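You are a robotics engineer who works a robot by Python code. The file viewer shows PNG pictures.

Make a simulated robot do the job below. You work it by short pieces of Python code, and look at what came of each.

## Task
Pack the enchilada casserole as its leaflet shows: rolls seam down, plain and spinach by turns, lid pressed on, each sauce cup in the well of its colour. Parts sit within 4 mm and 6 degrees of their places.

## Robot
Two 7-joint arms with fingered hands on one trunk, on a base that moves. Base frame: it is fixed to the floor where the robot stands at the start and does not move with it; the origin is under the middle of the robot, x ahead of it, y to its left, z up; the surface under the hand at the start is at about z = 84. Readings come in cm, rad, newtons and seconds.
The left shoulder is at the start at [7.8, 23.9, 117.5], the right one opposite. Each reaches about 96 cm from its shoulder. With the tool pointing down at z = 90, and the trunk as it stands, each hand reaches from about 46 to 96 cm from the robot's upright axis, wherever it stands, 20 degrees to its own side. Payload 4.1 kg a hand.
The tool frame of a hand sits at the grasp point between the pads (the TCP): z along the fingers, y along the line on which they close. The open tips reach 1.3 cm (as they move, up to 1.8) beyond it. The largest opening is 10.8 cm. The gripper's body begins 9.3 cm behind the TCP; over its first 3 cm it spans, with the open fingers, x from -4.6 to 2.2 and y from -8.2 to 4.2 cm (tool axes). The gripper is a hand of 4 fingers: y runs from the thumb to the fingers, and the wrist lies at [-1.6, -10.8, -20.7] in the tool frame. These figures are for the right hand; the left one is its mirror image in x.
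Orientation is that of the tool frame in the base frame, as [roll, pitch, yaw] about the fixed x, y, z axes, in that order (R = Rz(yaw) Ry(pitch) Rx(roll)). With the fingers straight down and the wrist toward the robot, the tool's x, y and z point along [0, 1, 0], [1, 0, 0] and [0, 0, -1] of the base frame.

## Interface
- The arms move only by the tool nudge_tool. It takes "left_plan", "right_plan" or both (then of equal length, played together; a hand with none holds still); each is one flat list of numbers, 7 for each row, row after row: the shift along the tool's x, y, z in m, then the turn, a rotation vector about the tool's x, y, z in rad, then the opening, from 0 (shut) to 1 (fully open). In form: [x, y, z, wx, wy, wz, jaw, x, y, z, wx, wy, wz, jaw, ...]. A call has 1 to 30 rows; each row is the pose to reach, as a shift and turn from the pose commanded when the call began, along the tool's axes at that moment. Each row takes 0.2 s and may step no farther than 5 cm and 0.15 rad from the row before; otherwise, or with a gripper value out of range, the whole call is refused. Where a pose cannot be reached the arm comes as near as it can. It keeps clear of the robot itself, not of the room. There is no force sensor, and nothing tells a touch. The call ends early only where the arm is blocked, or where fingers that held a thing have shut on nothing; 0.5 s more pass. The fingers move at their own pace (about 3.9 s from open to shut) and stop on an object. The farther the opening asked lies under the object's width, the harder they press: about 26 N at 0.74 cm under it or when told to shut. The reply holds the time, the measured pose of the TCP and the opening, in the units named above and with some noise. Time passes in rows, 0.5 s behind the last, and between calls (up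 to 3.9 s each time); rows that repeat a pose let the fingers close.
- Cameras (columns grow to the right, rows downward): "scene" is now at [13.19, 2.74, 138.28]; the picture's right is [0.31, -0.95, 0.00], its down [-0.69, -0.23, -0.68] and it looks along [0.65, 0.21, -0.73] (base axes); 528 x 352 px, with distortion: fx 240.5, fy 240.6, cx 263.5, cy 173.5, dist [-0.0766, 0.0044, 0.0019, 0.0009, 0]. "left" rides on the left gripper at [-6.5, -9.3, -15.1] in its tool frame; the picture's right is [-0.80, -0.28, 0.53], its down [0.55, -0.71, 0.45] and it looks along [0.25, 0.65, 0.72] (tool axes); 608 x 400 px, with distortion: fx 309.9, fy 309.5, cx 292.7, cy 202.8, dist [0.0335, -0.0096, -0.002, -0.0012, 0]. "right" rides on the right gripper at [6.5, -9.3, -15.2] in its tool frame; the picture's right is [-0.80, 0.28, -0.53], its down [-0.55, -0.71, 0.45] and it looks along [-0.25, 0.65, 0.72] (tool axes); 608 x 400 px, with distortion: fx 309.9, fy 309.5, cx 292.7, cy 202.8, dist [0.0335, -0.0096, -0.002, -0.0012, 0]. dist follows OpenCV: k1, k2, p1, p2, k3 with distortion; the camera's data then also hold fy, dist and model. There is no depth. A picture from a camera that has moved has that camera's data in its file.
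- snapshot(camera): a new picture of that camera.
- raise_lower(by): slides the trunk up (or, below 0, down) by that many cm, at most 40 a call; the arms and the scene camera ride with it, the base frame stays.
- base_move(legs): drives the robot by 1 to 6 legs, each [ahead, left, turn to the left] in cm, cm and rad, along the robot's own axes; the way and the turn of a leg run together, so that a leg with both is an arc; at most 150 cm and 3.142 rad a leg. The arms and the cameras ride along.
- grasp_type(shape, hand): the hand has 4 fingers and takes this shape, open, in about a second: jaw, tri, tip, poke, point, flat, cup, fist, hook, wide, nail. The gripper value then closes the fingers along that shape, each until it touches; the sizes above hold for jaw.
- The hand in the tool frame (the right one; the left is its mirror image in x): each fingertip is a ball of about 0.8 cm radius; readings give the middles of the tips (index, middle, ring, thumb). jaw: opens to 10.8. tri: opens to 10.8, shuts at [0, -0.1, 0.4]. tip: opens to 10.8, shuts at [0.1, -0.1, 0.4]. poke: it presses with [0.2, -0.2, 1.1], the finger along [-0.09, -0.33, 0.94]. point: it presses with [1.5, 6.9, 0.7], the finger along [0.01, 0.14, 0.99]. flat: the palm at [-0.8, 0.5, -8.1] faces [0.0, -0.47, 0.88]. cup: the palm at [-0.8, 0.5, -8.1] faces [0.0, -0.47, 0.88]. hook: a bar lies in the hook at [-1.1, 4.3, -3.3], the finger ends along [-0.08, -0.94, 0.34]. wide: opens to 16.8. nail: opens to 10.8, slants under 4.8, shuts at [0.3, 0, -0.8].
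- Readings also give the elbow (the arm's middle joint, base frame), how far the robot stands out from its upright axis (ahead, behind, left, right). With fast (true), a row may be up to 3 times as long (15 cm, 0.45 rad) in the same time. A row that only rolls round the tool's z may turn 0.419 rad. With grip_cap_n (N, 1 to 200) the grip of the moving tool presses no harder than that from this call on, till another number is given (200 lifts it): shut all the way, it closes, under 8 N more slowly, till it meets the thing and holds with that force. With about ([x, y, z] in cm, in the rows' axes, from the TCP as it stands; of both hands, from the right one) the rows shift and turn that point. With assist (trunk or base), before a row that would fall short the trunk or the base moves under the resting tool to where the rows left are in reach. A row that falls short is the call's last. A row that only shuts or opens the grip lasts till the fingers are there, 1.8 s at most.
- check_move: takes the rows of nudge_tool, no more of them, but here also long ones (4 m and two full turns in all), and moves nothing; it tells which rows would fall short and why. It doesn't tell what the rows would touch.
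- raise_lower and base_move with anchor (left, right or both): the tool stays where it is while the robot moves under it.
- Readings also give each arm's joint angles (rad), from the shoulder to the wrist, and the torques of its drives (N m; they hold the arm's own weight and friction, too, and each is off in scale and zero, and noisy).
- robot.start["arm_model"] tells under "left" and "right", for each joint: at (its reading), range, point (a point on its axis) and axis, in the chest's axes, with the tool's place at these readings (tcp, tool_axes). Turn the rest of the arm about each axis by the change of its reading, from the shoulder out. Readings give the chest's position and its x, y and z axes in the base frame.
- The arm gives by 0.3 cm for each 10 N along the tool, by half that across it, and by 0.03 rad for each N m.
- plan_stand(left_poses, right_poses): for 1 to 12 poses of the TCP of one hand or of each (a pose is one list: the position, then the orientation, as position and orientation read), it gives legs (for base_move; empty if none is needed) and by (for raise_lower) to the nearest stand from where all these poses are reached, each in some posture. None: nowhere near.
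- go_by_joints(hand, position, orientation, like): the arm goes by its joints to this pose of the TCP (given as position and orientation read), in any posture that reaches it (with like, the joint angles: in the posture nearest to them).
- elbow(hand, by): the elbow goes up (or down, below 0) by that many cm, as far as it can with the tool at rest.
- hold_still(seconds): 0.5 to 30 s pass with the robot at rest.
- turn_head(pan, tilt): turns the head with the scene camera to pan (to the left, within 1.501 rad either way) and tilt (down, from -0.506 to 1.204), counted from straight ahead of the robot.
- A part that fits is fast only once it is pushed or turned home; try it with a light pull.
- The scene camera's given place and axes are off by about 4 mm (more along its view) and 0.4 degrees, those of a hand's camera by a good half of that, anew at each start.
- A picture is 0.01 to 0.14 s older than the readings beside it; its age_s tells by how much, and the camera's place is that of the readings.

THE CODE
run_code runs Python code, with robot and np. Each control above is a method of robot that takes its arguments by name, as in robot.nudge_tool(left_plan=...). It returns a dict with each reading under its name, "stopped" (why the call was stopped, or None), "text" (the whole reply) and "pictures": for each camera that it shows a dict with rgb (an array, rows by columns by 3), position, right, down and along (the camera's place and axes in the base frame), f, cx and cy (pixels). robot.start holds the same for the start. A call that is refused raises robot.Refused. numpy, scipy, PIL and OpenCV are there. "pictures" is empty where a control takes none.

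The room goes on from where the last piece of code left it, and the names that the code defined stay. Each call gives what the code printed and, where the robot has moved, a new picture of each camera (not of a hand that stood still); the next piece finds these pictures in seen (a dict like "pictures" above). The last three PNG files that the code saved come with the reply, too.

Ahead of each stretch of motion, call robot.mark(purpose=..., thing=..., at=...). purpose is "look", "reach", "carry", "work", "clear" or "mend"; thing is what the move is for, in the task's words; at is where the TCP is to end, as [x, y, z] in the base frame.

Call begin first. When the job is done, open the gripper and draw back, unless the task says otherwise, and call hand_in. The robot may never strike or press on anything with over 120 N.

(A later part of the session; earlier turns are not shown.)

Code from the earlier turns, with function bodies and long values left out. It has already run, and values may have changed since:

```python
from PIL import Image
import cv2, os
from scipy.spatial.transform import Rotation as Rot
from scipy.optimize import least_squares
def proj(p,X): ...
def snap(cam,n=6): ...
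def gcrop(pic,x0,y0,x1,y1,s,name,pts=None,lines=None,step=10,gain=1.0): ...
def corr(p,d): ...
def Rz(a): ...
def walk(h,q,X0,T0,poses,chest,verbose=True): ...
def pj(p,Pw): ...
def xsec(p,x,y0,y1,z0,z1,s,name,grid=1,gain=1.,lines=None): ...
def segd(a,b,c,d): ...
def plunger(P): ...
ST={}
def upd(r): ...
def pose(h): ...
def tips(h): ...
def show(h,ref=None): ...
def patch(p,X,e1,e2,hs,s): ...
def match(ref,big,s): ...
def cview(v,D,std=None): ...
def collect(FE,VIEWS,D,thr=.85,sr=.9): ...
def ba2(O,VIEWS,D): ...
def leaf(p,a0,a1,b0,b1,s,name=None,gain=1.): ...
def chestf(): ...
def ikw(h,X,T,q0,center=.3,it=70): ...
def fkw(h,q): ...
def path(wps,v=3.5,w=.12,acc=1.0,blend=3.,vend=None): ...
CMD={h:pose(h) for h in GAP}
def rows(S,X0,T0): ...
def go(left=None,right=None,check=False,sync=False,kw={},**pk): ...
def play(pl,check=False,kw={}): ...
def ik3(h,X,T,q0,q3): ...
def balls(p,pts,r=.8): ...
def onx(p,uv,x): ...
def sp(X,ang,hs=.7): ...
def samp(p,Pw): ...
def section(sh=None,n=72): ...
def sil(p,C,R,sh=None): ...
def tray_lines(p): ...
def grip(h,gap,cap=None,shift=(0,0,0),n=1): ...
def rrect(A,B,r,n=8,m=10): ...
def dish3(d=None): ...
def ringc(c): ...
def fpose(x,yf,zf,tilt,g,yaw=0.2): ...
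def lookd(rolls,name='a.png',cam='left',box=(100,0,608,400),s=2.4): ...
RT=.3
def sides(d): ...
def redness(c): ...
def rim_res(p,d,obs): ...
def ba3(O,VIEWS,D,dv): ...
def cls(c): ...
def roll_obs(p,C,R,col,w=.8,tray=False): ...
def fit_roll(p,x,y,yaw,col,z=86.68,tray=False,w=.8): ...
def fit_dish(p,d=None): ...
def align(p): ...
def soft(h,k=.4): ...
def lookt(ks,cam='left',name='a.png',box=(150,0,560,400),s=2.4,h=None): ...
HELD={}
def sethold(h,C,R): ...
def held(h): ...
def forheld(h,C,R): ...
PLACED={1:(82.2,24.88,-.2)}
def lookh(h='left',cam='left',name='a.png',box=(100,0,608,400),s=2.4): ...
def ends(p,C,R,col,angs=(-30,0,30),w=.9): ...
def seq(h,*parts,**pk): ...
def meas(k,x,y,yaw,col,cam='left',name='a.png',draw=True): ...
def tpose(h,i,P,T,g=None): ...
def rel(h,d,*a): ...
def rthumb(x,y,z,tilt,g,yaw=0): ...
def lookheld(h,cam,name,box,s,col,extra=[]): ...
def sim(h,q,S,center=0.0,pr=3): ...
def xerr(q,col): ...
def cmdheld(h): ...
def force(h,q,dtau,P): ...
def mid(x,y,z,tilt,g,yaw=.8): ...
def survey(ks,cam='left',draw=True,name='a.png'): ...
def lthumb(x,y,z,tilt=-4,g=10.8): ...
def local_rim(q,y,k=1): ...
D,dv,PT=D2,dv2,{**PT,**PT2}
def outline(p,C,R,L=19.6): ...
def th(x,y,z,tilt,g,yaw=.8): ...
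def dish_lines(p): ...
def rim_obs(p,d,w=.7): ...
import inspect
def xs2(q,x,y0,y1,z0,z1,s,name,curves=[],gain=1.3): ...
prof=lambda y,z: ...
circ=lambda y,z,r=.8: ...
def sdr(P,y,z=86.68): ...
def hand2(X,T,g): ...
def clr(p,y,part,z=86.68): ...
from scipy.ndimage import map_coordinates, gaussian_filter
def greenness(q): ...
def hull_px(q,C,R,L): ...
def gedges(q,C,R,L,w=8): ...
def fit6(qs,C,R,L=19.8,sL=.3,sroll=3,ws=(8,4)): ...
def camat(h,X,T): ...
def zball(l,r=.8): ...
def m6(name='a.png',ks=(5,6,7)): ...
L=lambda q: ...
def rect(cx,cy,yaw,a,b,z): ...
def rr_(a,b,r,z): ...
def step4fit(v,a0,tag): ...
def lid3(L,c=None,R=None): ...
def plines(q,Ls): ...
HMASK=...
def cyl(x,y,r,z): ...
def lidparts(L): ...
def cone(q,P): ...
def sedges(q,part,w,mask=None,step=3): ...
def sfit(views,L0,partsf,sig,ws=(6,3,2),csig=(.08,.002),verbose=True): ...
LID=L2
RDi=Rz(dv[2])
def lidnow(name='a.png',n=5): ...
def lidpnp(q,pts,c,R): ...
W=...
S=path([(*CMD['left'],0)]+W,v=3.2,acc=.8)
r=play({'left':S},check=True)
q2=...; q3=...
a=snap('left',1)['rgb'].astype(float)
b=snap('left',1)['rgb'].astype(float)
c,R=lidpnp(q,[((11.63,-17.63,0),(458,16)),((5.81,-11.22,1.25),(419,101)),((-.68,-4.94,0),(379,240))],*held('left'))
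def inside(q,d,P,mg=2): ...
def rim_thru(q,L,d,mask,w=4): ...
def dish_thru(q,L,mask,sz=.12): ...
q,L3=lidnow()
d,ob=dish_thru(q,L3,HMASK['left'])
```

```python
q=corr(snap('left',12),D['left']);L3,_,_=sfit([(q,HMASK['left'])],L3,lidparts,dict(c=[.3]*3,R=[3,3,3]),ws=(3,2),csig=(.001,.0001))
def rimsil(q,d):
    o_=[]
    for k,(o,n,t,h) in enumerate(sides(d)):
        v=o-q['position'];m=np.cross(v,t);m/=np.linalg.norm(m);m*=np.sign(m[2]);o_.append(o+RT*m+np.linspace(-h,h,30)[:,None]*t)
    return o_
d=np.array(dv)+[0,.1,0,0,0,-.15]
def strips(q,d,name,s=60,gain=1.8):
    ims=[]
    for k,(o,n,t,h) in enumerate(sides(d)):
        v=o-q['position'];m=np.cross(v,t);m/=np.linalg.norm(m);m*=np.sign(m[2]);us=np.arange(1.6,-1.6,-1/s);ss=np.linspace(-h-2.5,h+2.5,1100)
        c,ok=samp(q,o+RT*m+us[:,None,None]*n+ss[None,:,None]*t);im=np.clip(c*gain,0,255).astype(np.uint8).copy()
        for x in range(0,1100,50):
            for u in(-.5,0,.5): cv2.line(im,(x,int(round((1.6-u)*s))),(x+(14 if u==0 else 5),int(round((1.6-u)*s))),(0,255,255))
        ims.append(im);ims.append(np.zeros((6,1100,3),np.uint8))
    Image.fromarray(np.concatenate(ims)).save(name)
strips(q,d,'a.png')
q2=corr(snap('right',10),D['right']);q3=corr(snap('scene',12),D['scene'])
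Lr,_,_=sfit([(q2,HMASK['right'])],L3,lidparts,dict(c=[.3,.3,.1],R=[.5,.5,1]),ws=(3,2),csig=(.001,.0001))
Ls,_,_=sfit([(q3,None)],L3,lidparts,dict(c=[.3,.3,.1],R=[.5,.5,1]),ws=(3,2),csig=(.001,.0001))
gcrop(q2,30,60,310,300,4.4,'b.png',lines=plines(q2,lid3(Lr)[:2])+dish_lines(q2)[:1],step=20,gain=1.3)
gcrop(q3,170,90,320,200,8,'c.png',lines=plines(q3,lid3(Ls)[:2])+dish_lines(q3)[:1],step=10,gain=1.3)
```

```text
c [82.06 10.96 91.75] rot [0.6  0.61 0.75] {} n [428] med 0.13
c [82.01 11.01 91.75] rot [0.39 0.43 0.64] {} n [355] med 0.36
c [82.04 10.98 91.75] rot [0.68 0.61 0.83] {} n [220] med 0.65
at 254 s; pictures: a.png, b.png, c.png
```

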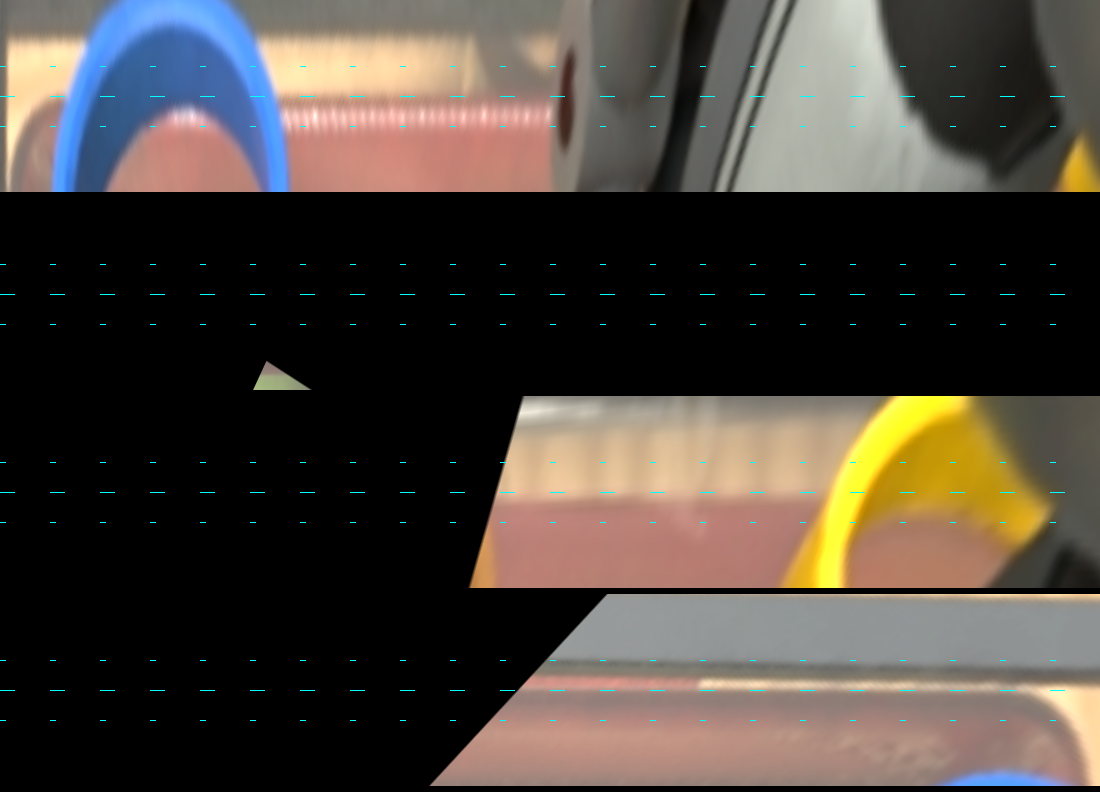

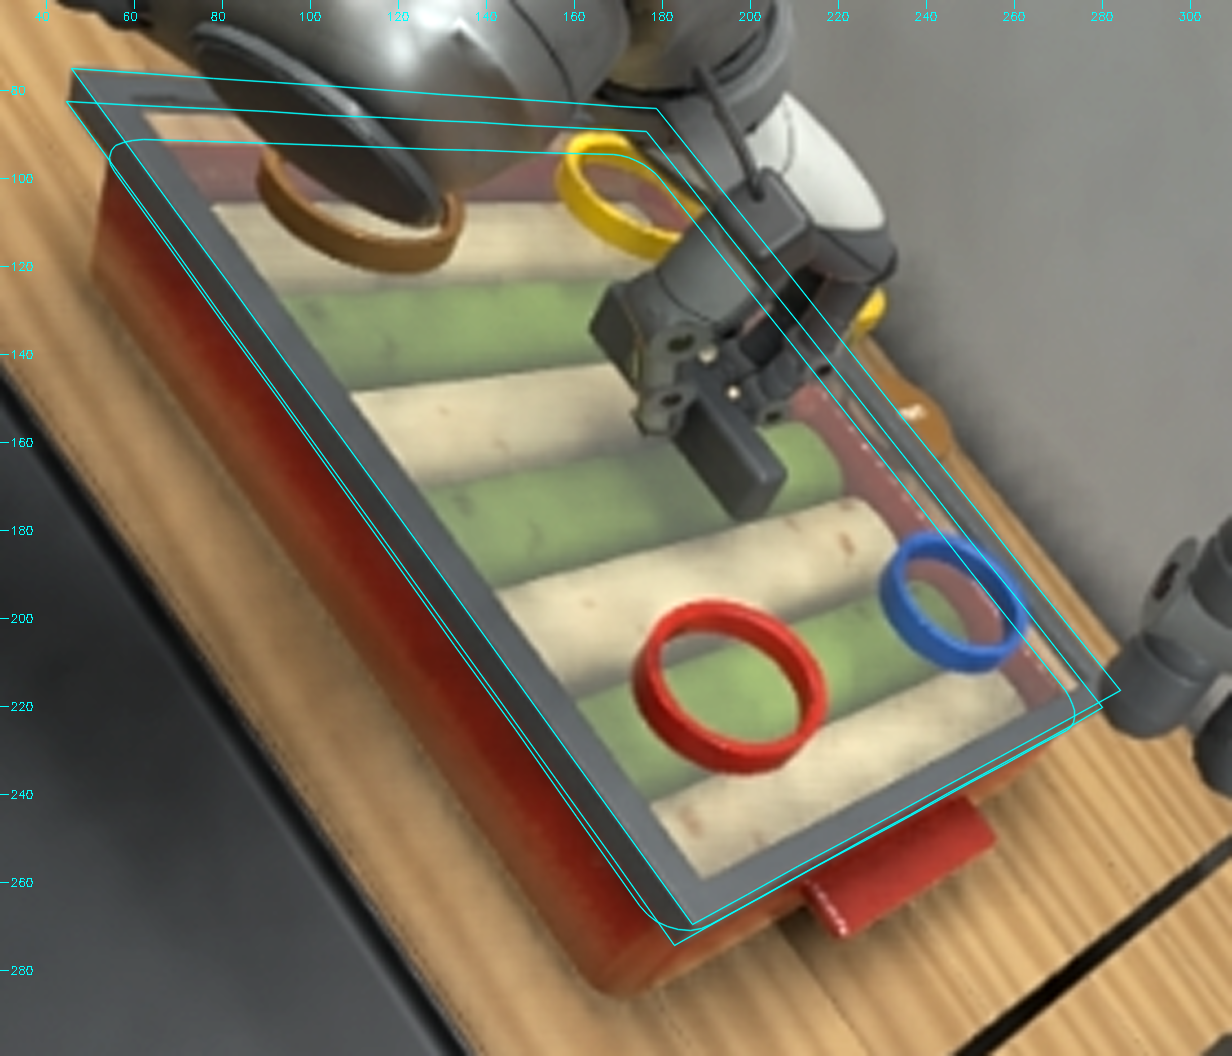

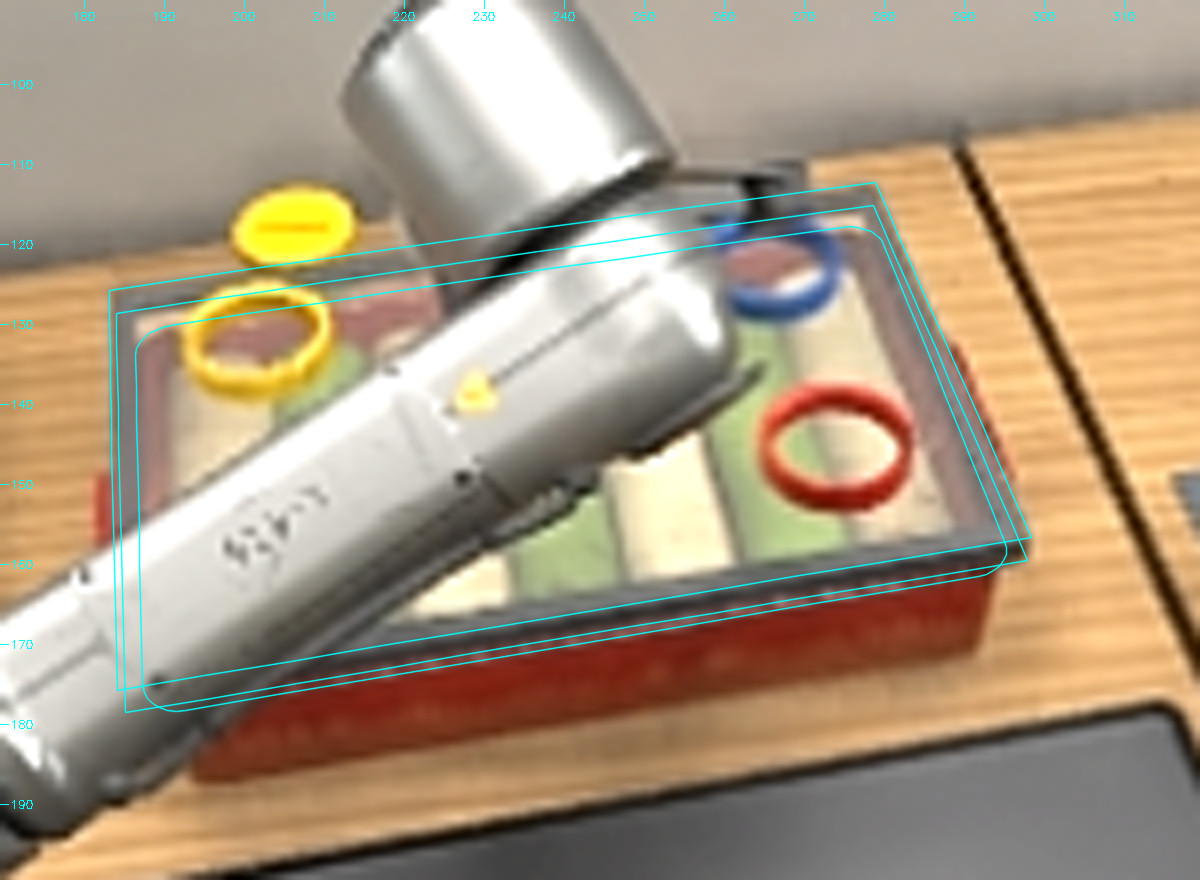

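```python
sethold('left',L3['c'],L3['R'])
def lidmove(dc,dR=np.eye(3),*extra):
    c=cmdheld('left');R=CMD['left'][1]@HELD['left'][1];return forheld('left',c+np.array(dc),dR@R)+tuple(extra)
dR=Rot.from_rotvec([-.5,-.5,-.42],degrees=True).as_matrix()
tau0=np.array(ST['left_joint torques'])
go(left=[lidmove((0,-.1,-.45),dR,.1,.25),lidmove((0,-.1,-1.5),dR,0,.3)],acc=.1)
show('left');print(force('left',ST['left_joint angles'],np.array(ST['left_joint torques'])-tau0,pose('left')[0]))
q,L3=lidnow();strips(q,d,'b.png')
q2=corr(snap('right',6),D['right']);Lr,_,_=sfit([(q2,HMASK['right'])],L3,lidparts,dict(c=[.3,.3,.1],R=[.5,.5,1]),ws=(3,2),csig=(.001,.0001))
gcrop(q2,30,60,310,300,4.4,'c.png',step=20,gain=1.3)
```

```text
rows 6
["left joints allow a turn about the tool's z of: [2.443, -1.745]"]
left t 256.0 X [82.18 10.62 91.8 ] rot [-0.57 -1.74 90.05] gap 0.97 
  q [0.766, 0.309, -0.796, 1.562, 0.15, -1.56, 1.141] elbow [52.25, 39.32, 102.87] 
  tau [22.54, 4.11, 8.51, 6.41, -1.98, 0.68, 0.18] chest [10.88, 17.63, 127.84] 
  tips [[-0.99, 1.11, 0.32], [1.01, 1.13, 0.45], [2.75, 1.11, 0.02], [0.04, -1.51, 0.24]]
[ 1.7   0.57 -0.38]
model [82.15 10.89 90.37] [0.48 0.21 0.06]
c [81.97 10.82 90.4 ] rot [0.21 0.15 0.38] {} n [430] med 0.14
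c [82.   10.84 90.35] rot [0.06 0.12 0.27] {} n [341] med 0.28
at 256 s; pictures: scene, left, a.png, b.png, c.png
```

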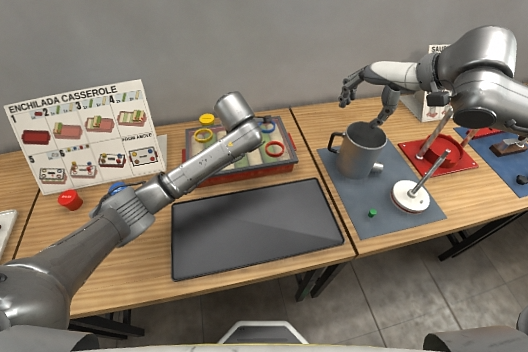

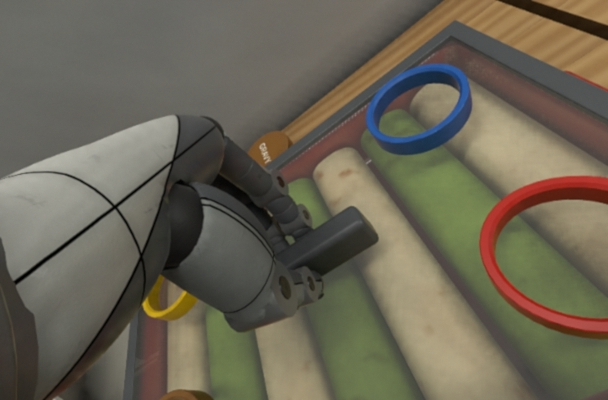

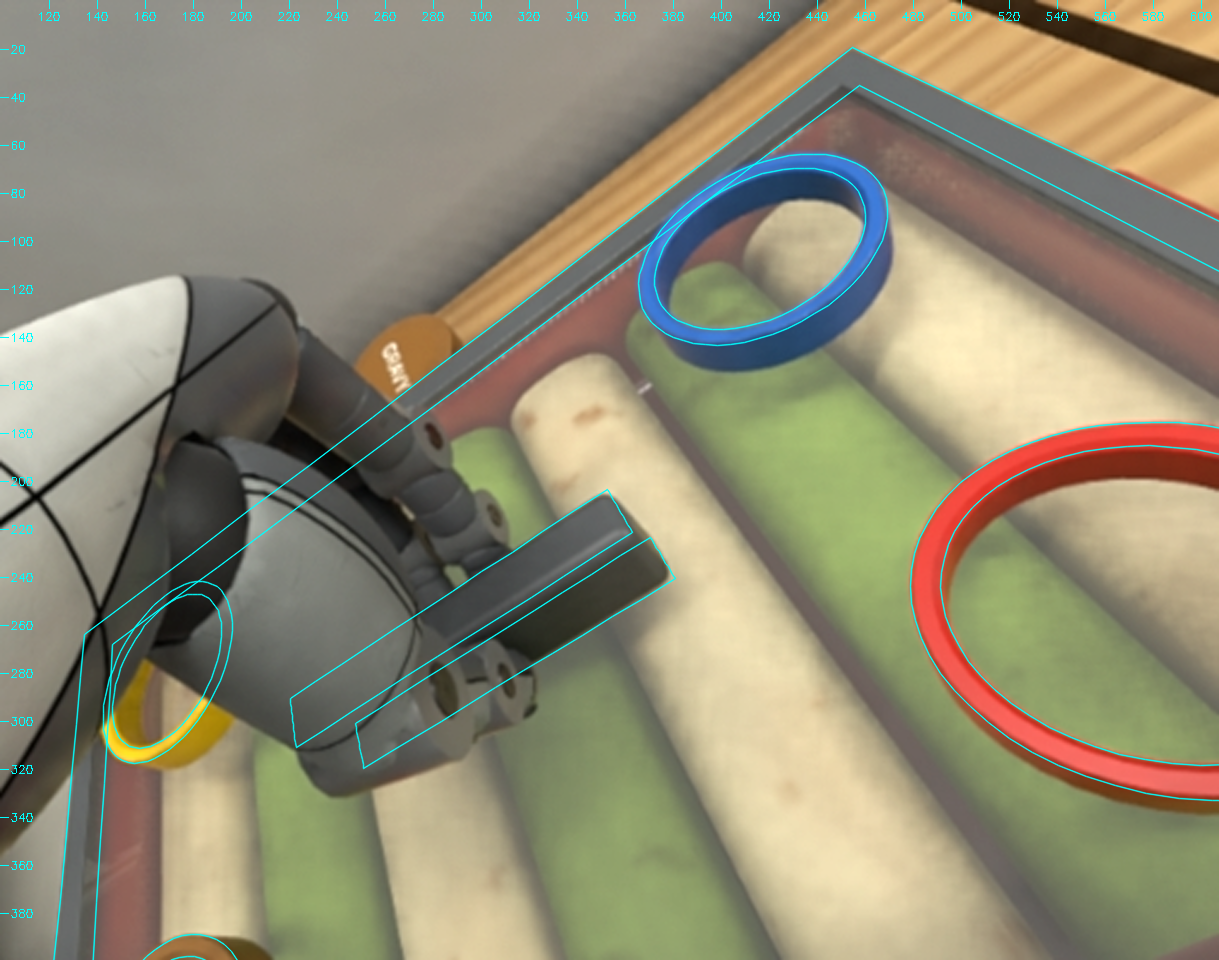

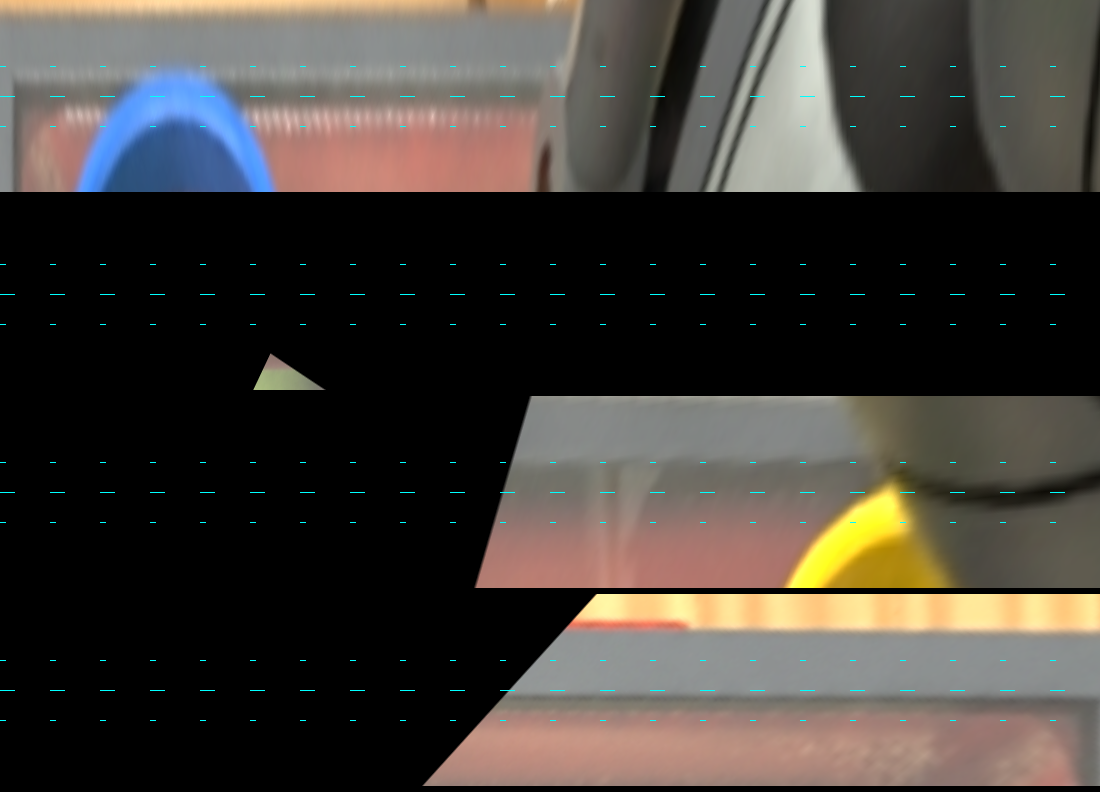

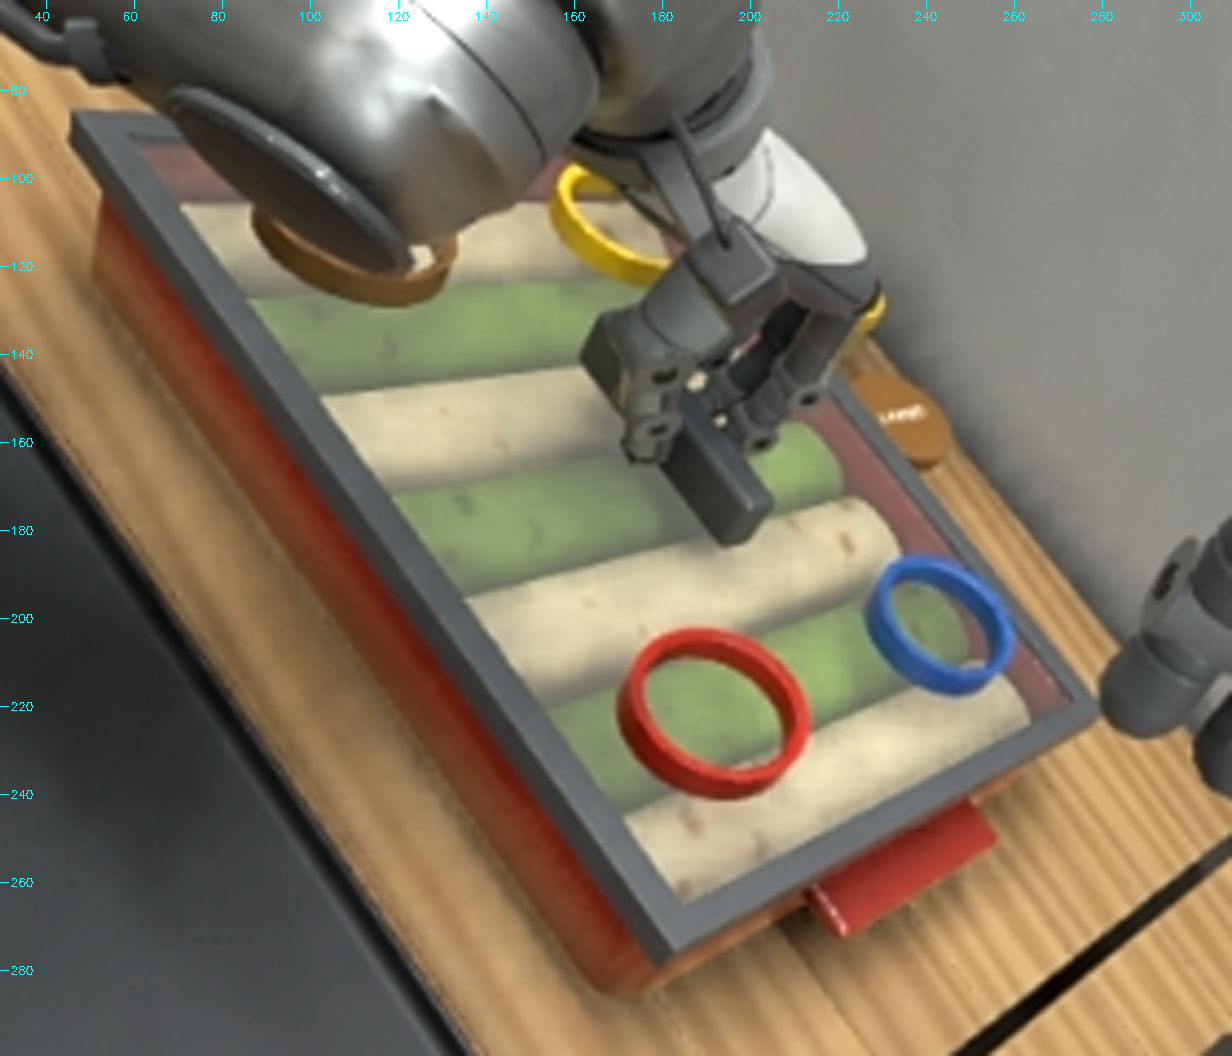

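```python
robot.mark(purpose='work',thing='lid, press it home on the dish',at=[82.1,10.6,91.2])
XL0,TL0=CMD['left'];tau0=np.array(ST['left_joint torques']);LL=L3
def lidcheck(draw=False):
    global LL
    F=force('left',ST['left_joint angles'],np.array(ST['left_joint torques'])-tau0,pose('left')[0])
    print('cmd dz %.2f'%(CMD['left'][0][2]-XL0[2]),'X',pose('left')[0],'F',F,'gap',ST['left_finger_gap'],'tau',ST['left_joint torques'],'tips z',tips('left')[:,2])
    q=corr(snap('left',5),D['left']);LL,_,_=sfit([(q,HMASK['left'])],LL,lidparts,dict(c=[.4]*3,R=[1,1,1]),ws=(9,4,2),csig=(.001,.0001))
    q2=corr(snap('right',6),D['right']);Lr,_,_=sfit([(q2,HMASK['right'])],LL,lidparts,dict(c=[.2,.2,.3],R=[.5,.5,1]),ws=(3,2),csig=(.001,.0001))
    if draw:
        gcrop(q,100,0,608,400,2.2,'a.png',lines=plines(q,lid3(LL)),step=20,gain=1.4);gcrop(q2,30,60,310,300,4.4,'c.png',lines=plines(q2,lid3(Lr)[:2]),step=20,gain=1.3)
    return q,q2
RB=[corr(snap('right',8),D['right'])]
go(left=[(XL0+[0,0,-.5],TL0,0,.1,.3),(XL0+[-.25,0,-1.7],TL0,0,0,.3)])
q,q2=lidcheck(True);RB.append(q2)
```

```text
rows 6
["left joints allow a turn about the tool's z of: [2.443, -1.745]"]
cmd dz -1.70 X [81.98 10.58 91.66] F [ -2.86  -0.95 -28.1 ] gap 1.06 tau [5.65, 1.55, 0.16, -1.45, 2.71, -0.96, -0.15] tips z [91.37 91.26 91.77 91.39]
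c [82.02 10.88 90.38] rot [0.1  0.07 0.45] {} n [432] med 0.15
c [81.99 10.89 90.18] rot [-0.26 -0.13  0.14] {} n [318] med 0.29
at 258 s; pictures: scene, a.png, c.png
```

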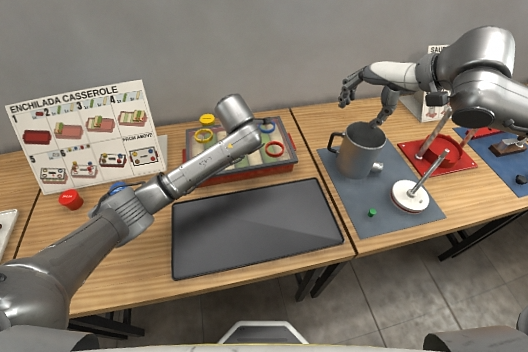

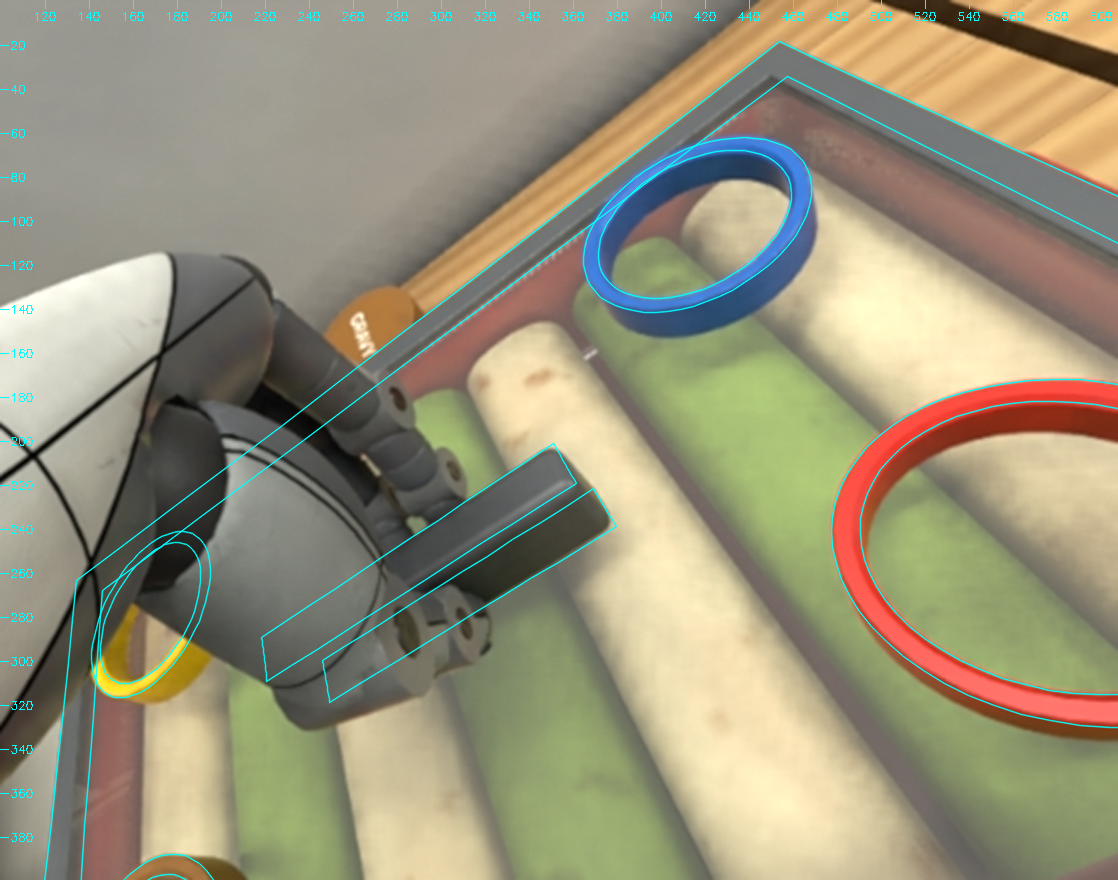

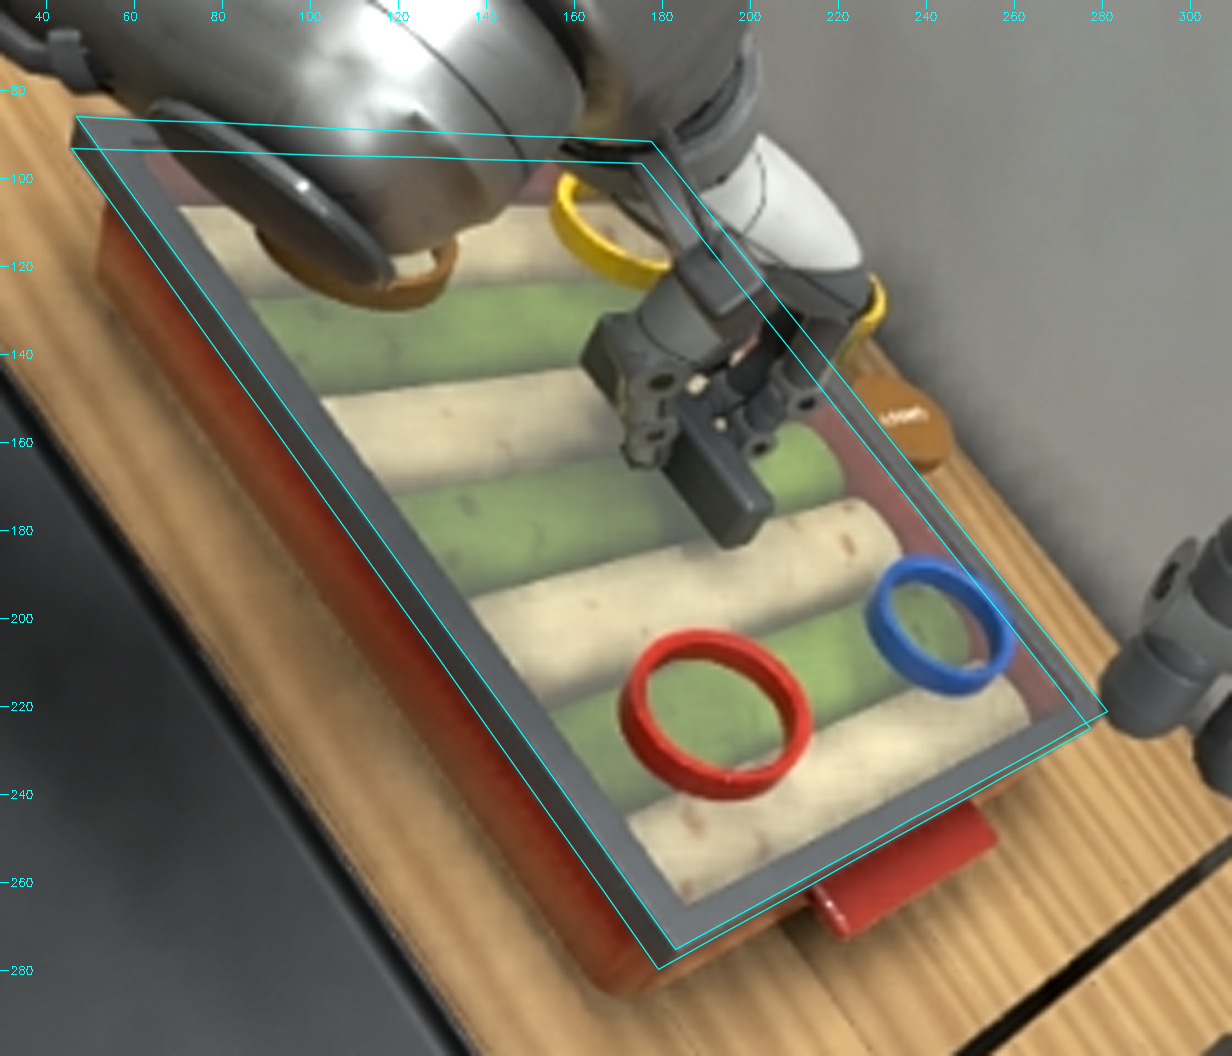

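```python
r=go(left=[(XL0+[-.4,0,-2.85],TL0,0,0,.3)]);print(r['stopped'])
q,q2=lidcheck(True);RB.append(q2)
def shift2(a,b,box):
    x0,y0,x1,y1=box;A=cv2.cvtColor(a['rgb'],cv2.COLOR_RGB2GRAY).astype(np.float32);B=cv2.cvtColor(b['rgb'],cv2.COLOR_RGB2GRAY).astype(np.float32)
    M=np.array([[1,0,x0],[0,1,y0]],np.float32)
    try: _,M=cv2.findTransformECC(A[y0:y1,x0:x1],B,M,cv2.MOTION_TRANSLATION,(3,100,1e-6),None,1)
    except Exception: return np.array([np.nan]*2)
    return M[:,2]-[x0,y0]
for b in RB[1:]: print([np.round(shift2(RB[0],b,bx),2).tolist() for bx in((214,262,234,278),(42,118,60,135),(40,78,58,97),(170,264,190,282),(170,200,216,246))])
```

```text
rows 4
["left joints allow a turn about the tool's z of: [2.443, -1.745]"]
OFF
None
cmd dz -2.85 X [81.89 10.5  91.44] F [ -3.03  -3.59 -46.75] gap 1.14 tau [-5.58, -0.22, -5.4, -6.01, 5.7, -1.53, -0.27] tips z [91.07 91.09 91.54 91.16]
c [82.03 10.79 90.04] rot [ 0.09 -0.09  0.44] {} n [433] med 0.15
c [82.02 10.83 90.09] rot [-0.08 -0.18  0.31] {} n [337] med 0.31
[[-0.23, -0.87], [0.82, 0.23], [0.66, 2.42], [0.55, 0.12], [0.38, 0.27]]
[[0.58, 0.0], [1.42, 0.63], [1.25, 3.93], [0.63, 0.66], [0.43, 0.88]]
at 259 s; pictures: scene, a.png, c.png
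```

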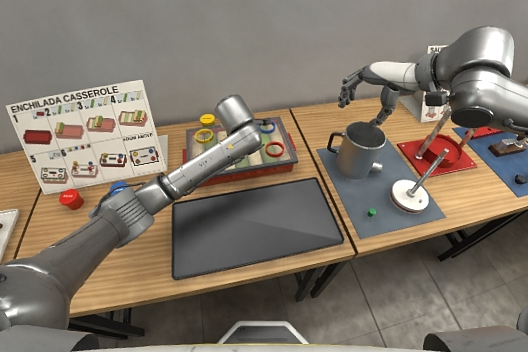

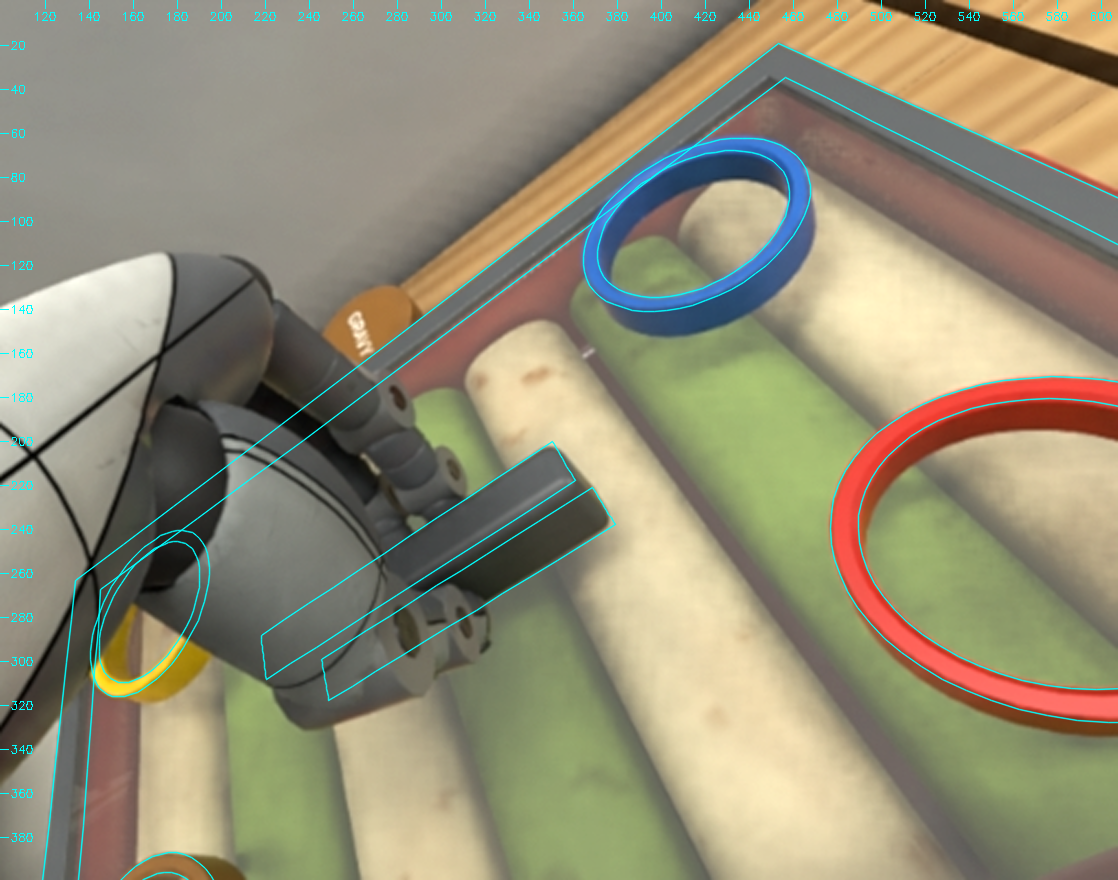

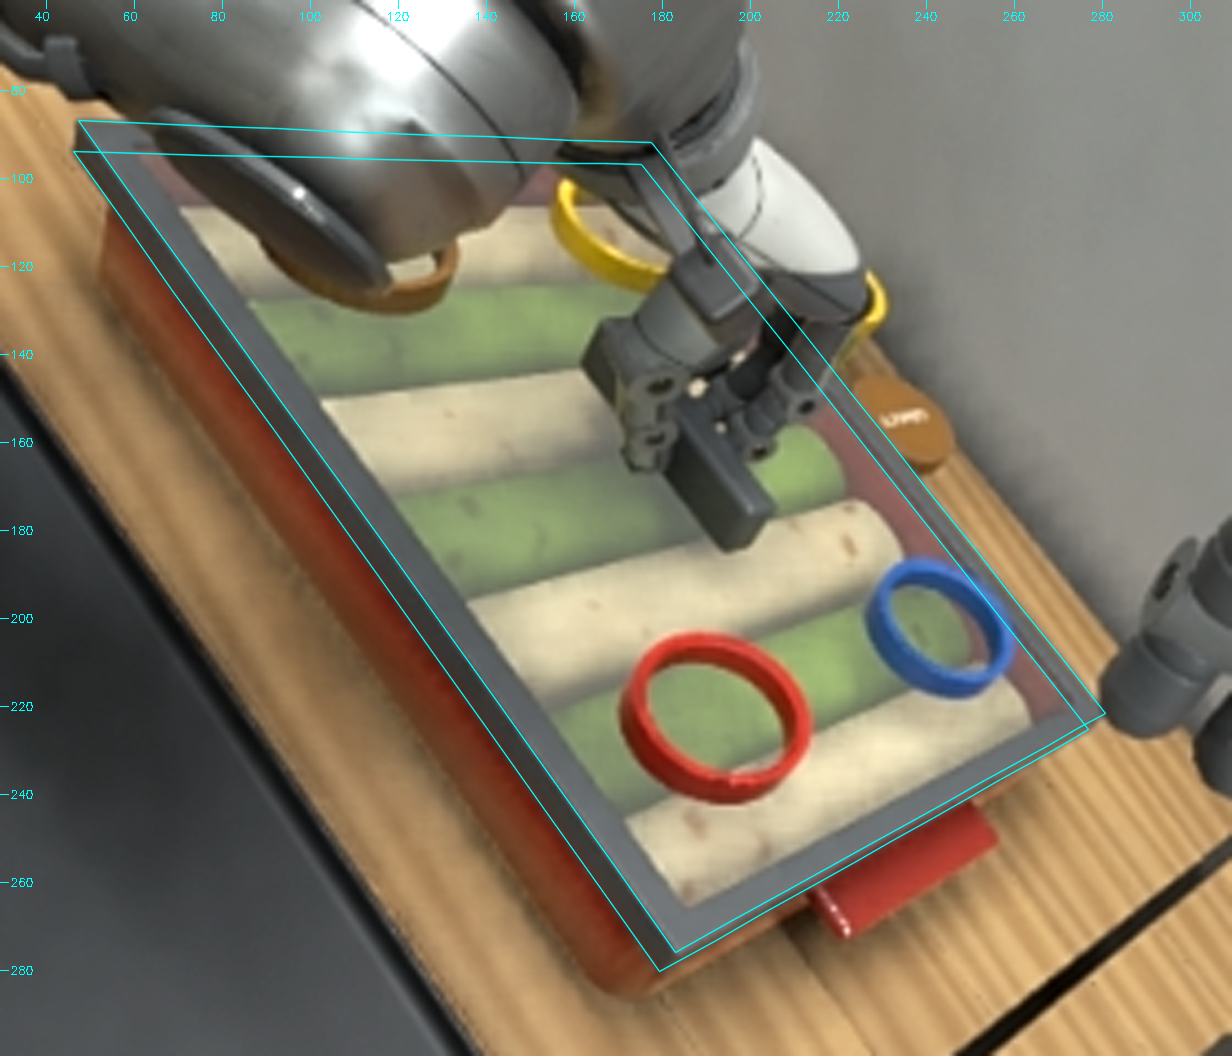

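```python
robot.mark(purpose='work',thing='lid, check it with a light pull',at=[82.1,10.6,91.6])
r=go(left=[(XL0+[0,0,-.4],TL0,0,.1,.6),(XL0+[0,0,.15],TL0,0,0,.2)]);print(r['stopped'])
q,q2=lidcheck(True);RB.append(q2)
for b in RB[1:]: print([np.round(shift2(RB[0],b,bx),2).tolist() for bx in((216,264,234,278),(42,118,60,135),(40,78,58,97),(170,264,190,282),(170,200,216,246))])
```

```text
rows 8
["left joints allow a turn about the tool's z of: [2.443, -1.745]"]
None
cmd dz 0.15 X [82.12 10.6  91.65] F [0.29 2.33 6.58] gap 0.99 tau [26.0, 5.9, 10.5, 7.72, -3.22, 0.61, 0.1] tips z [91.3  91.27 91.68 91.39]
c [82.   10.82 90.09] rot [-0.04 -0.08  0.56] {} n [432] med 0.14
c [82.05 10.9  90.08] rot [-0.06 -0.05  0.3 ] {} n [340] med 0.31
[[-0.37, -1.17], [0.82, 0.23], [0.66, 2.42], [0.55, 0.12], [0.38, 0.27]]
[[0.59, -0.0], [1.42, 0.63], [1.25, 3.93], [0.63, 0.66], [0.43, 0.88]]
[[-1.23, -1.11], [-0.73, -0.21], [-1.65, 0.67], [-1.11, 0.63], [-1.12, 0.61]]
at 261 s; pictures: scene, right, a.png, c.png
```

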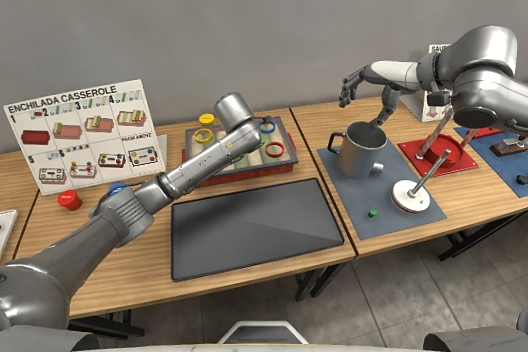

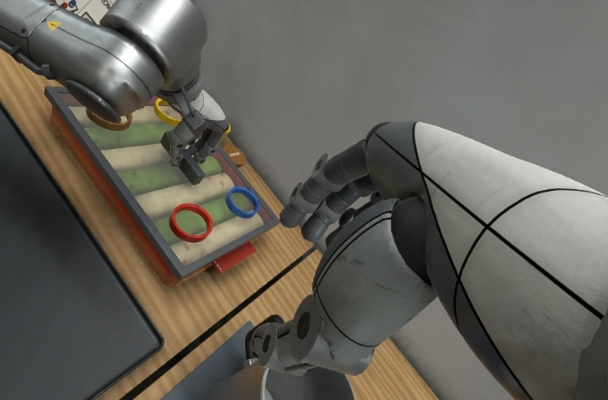

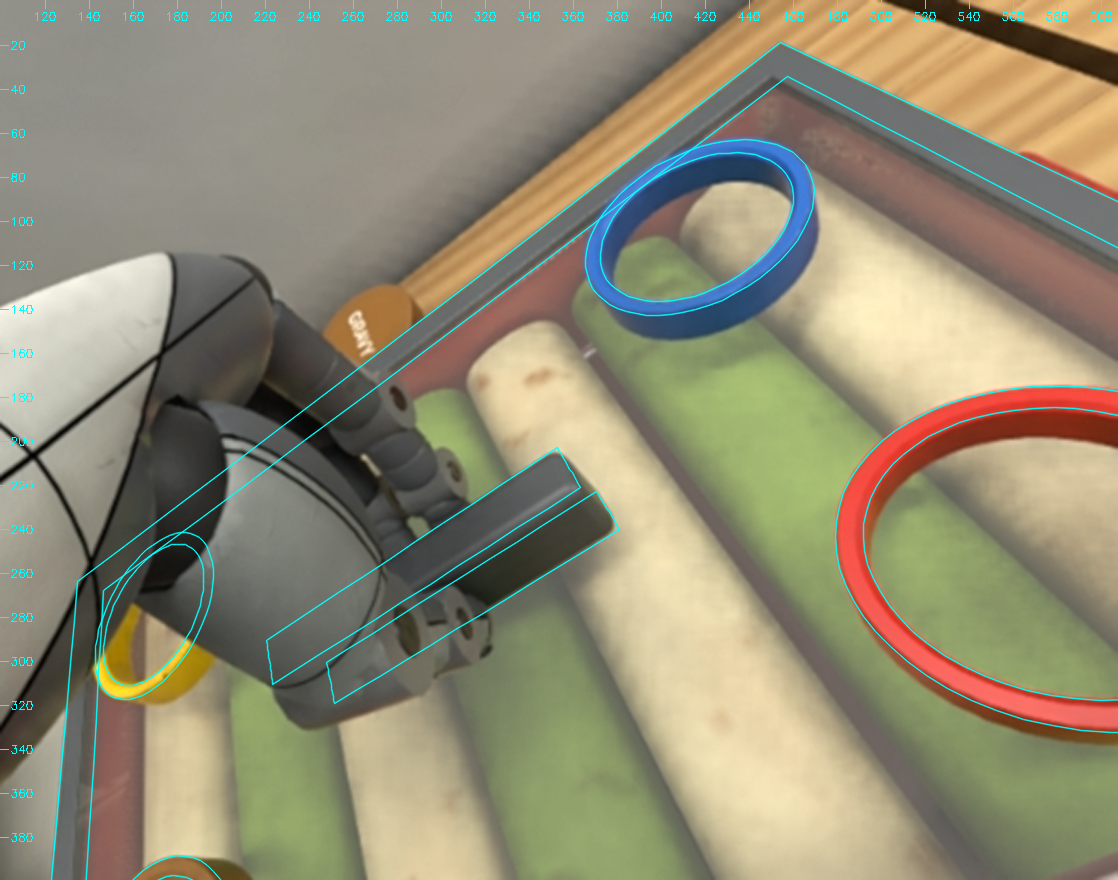

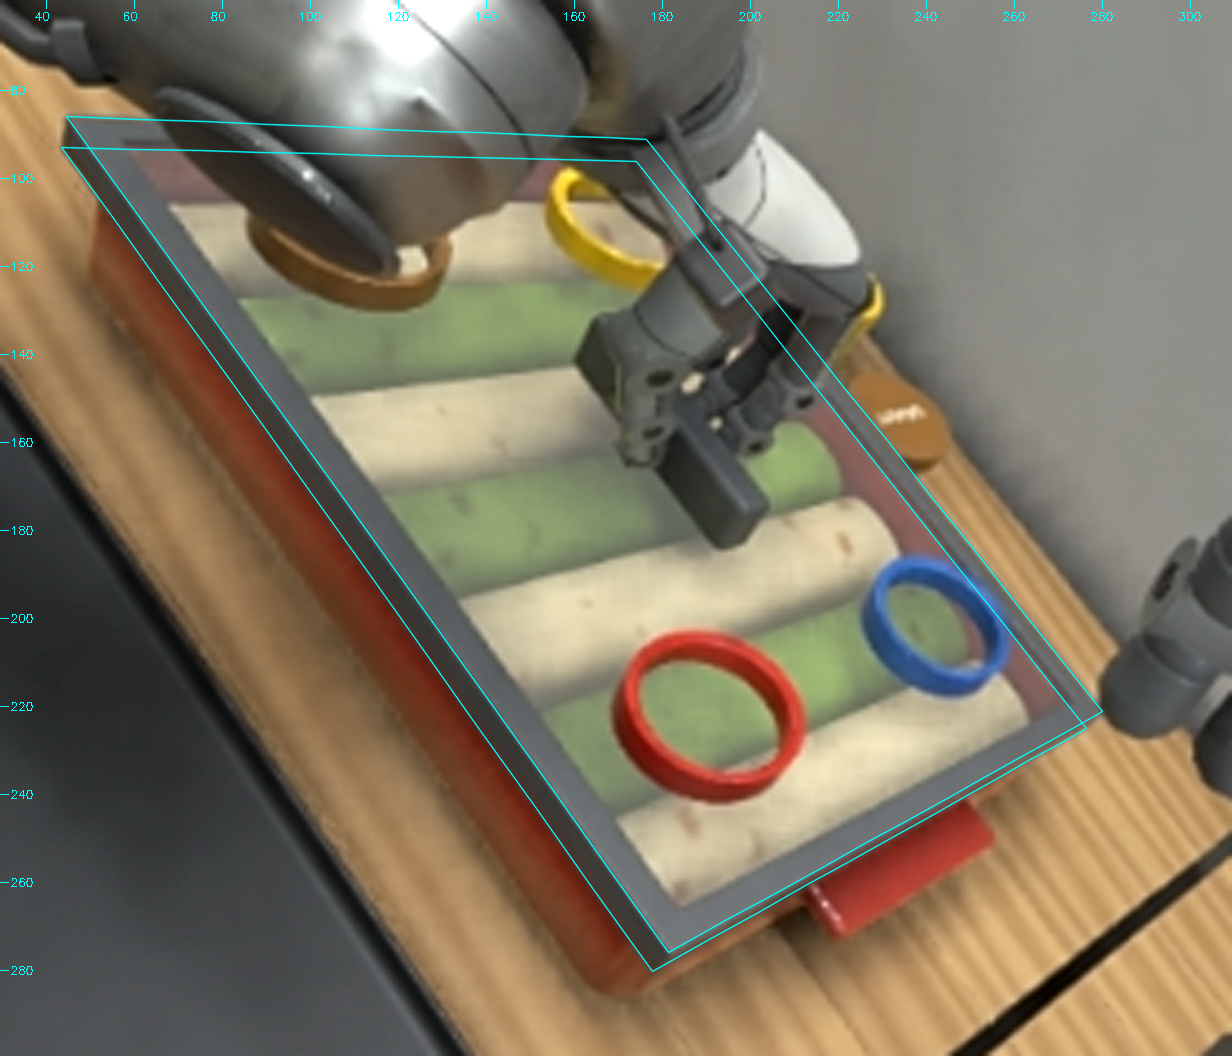

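```python
r=go(left=[(XL0+[0.03,0,.33],TL0,0,0,.2)]);print(r['stopped'])
q,q2=lidcheck(False);RB.append(q2)
print([np.round(shift2(RB[-2],RB[-1],bx),2).tolist() for bx in((216,264,234,278),(42,118,60,135),(40,78,58,97),(170,264,190,282),(170,200,216,246),(140,325,175,360))])
gcrop(q,100,0,608,400,2.2,'a.png',lines=plines(q,lid3(LL)),step=20,gain=1.4);CUPV=[(q,HMASK['left'])]
```

```text
rows 1
["left joints allow a turn about the tool's z of: [2.443, -1.745]"]
None
cmd dz 0.33 X [82.14 10.59 91.67] F [1.86 0.92 8.12] gap 0.96 tau [27.84, 5.22, 11.12, 8.15, -3.56, 1.08, 0.16] tips z [91.32 91.28 91.69 91.45]
c [82.01 10.81 90.09] rot [-0.04 -0.07  0.57] {} n [432] med 0.14
c [82.05 10.88 90.08] rot [-0.11  0.01  0.29] {} n [347] med 0.29
[[0.54, 0.58], [0.25, 0.03], [0.38, -0.05], [0.31, 0.18], [0.27, 0.13], [0.26, 0.2]]
at 262 s; pictures: scene, a.png
```

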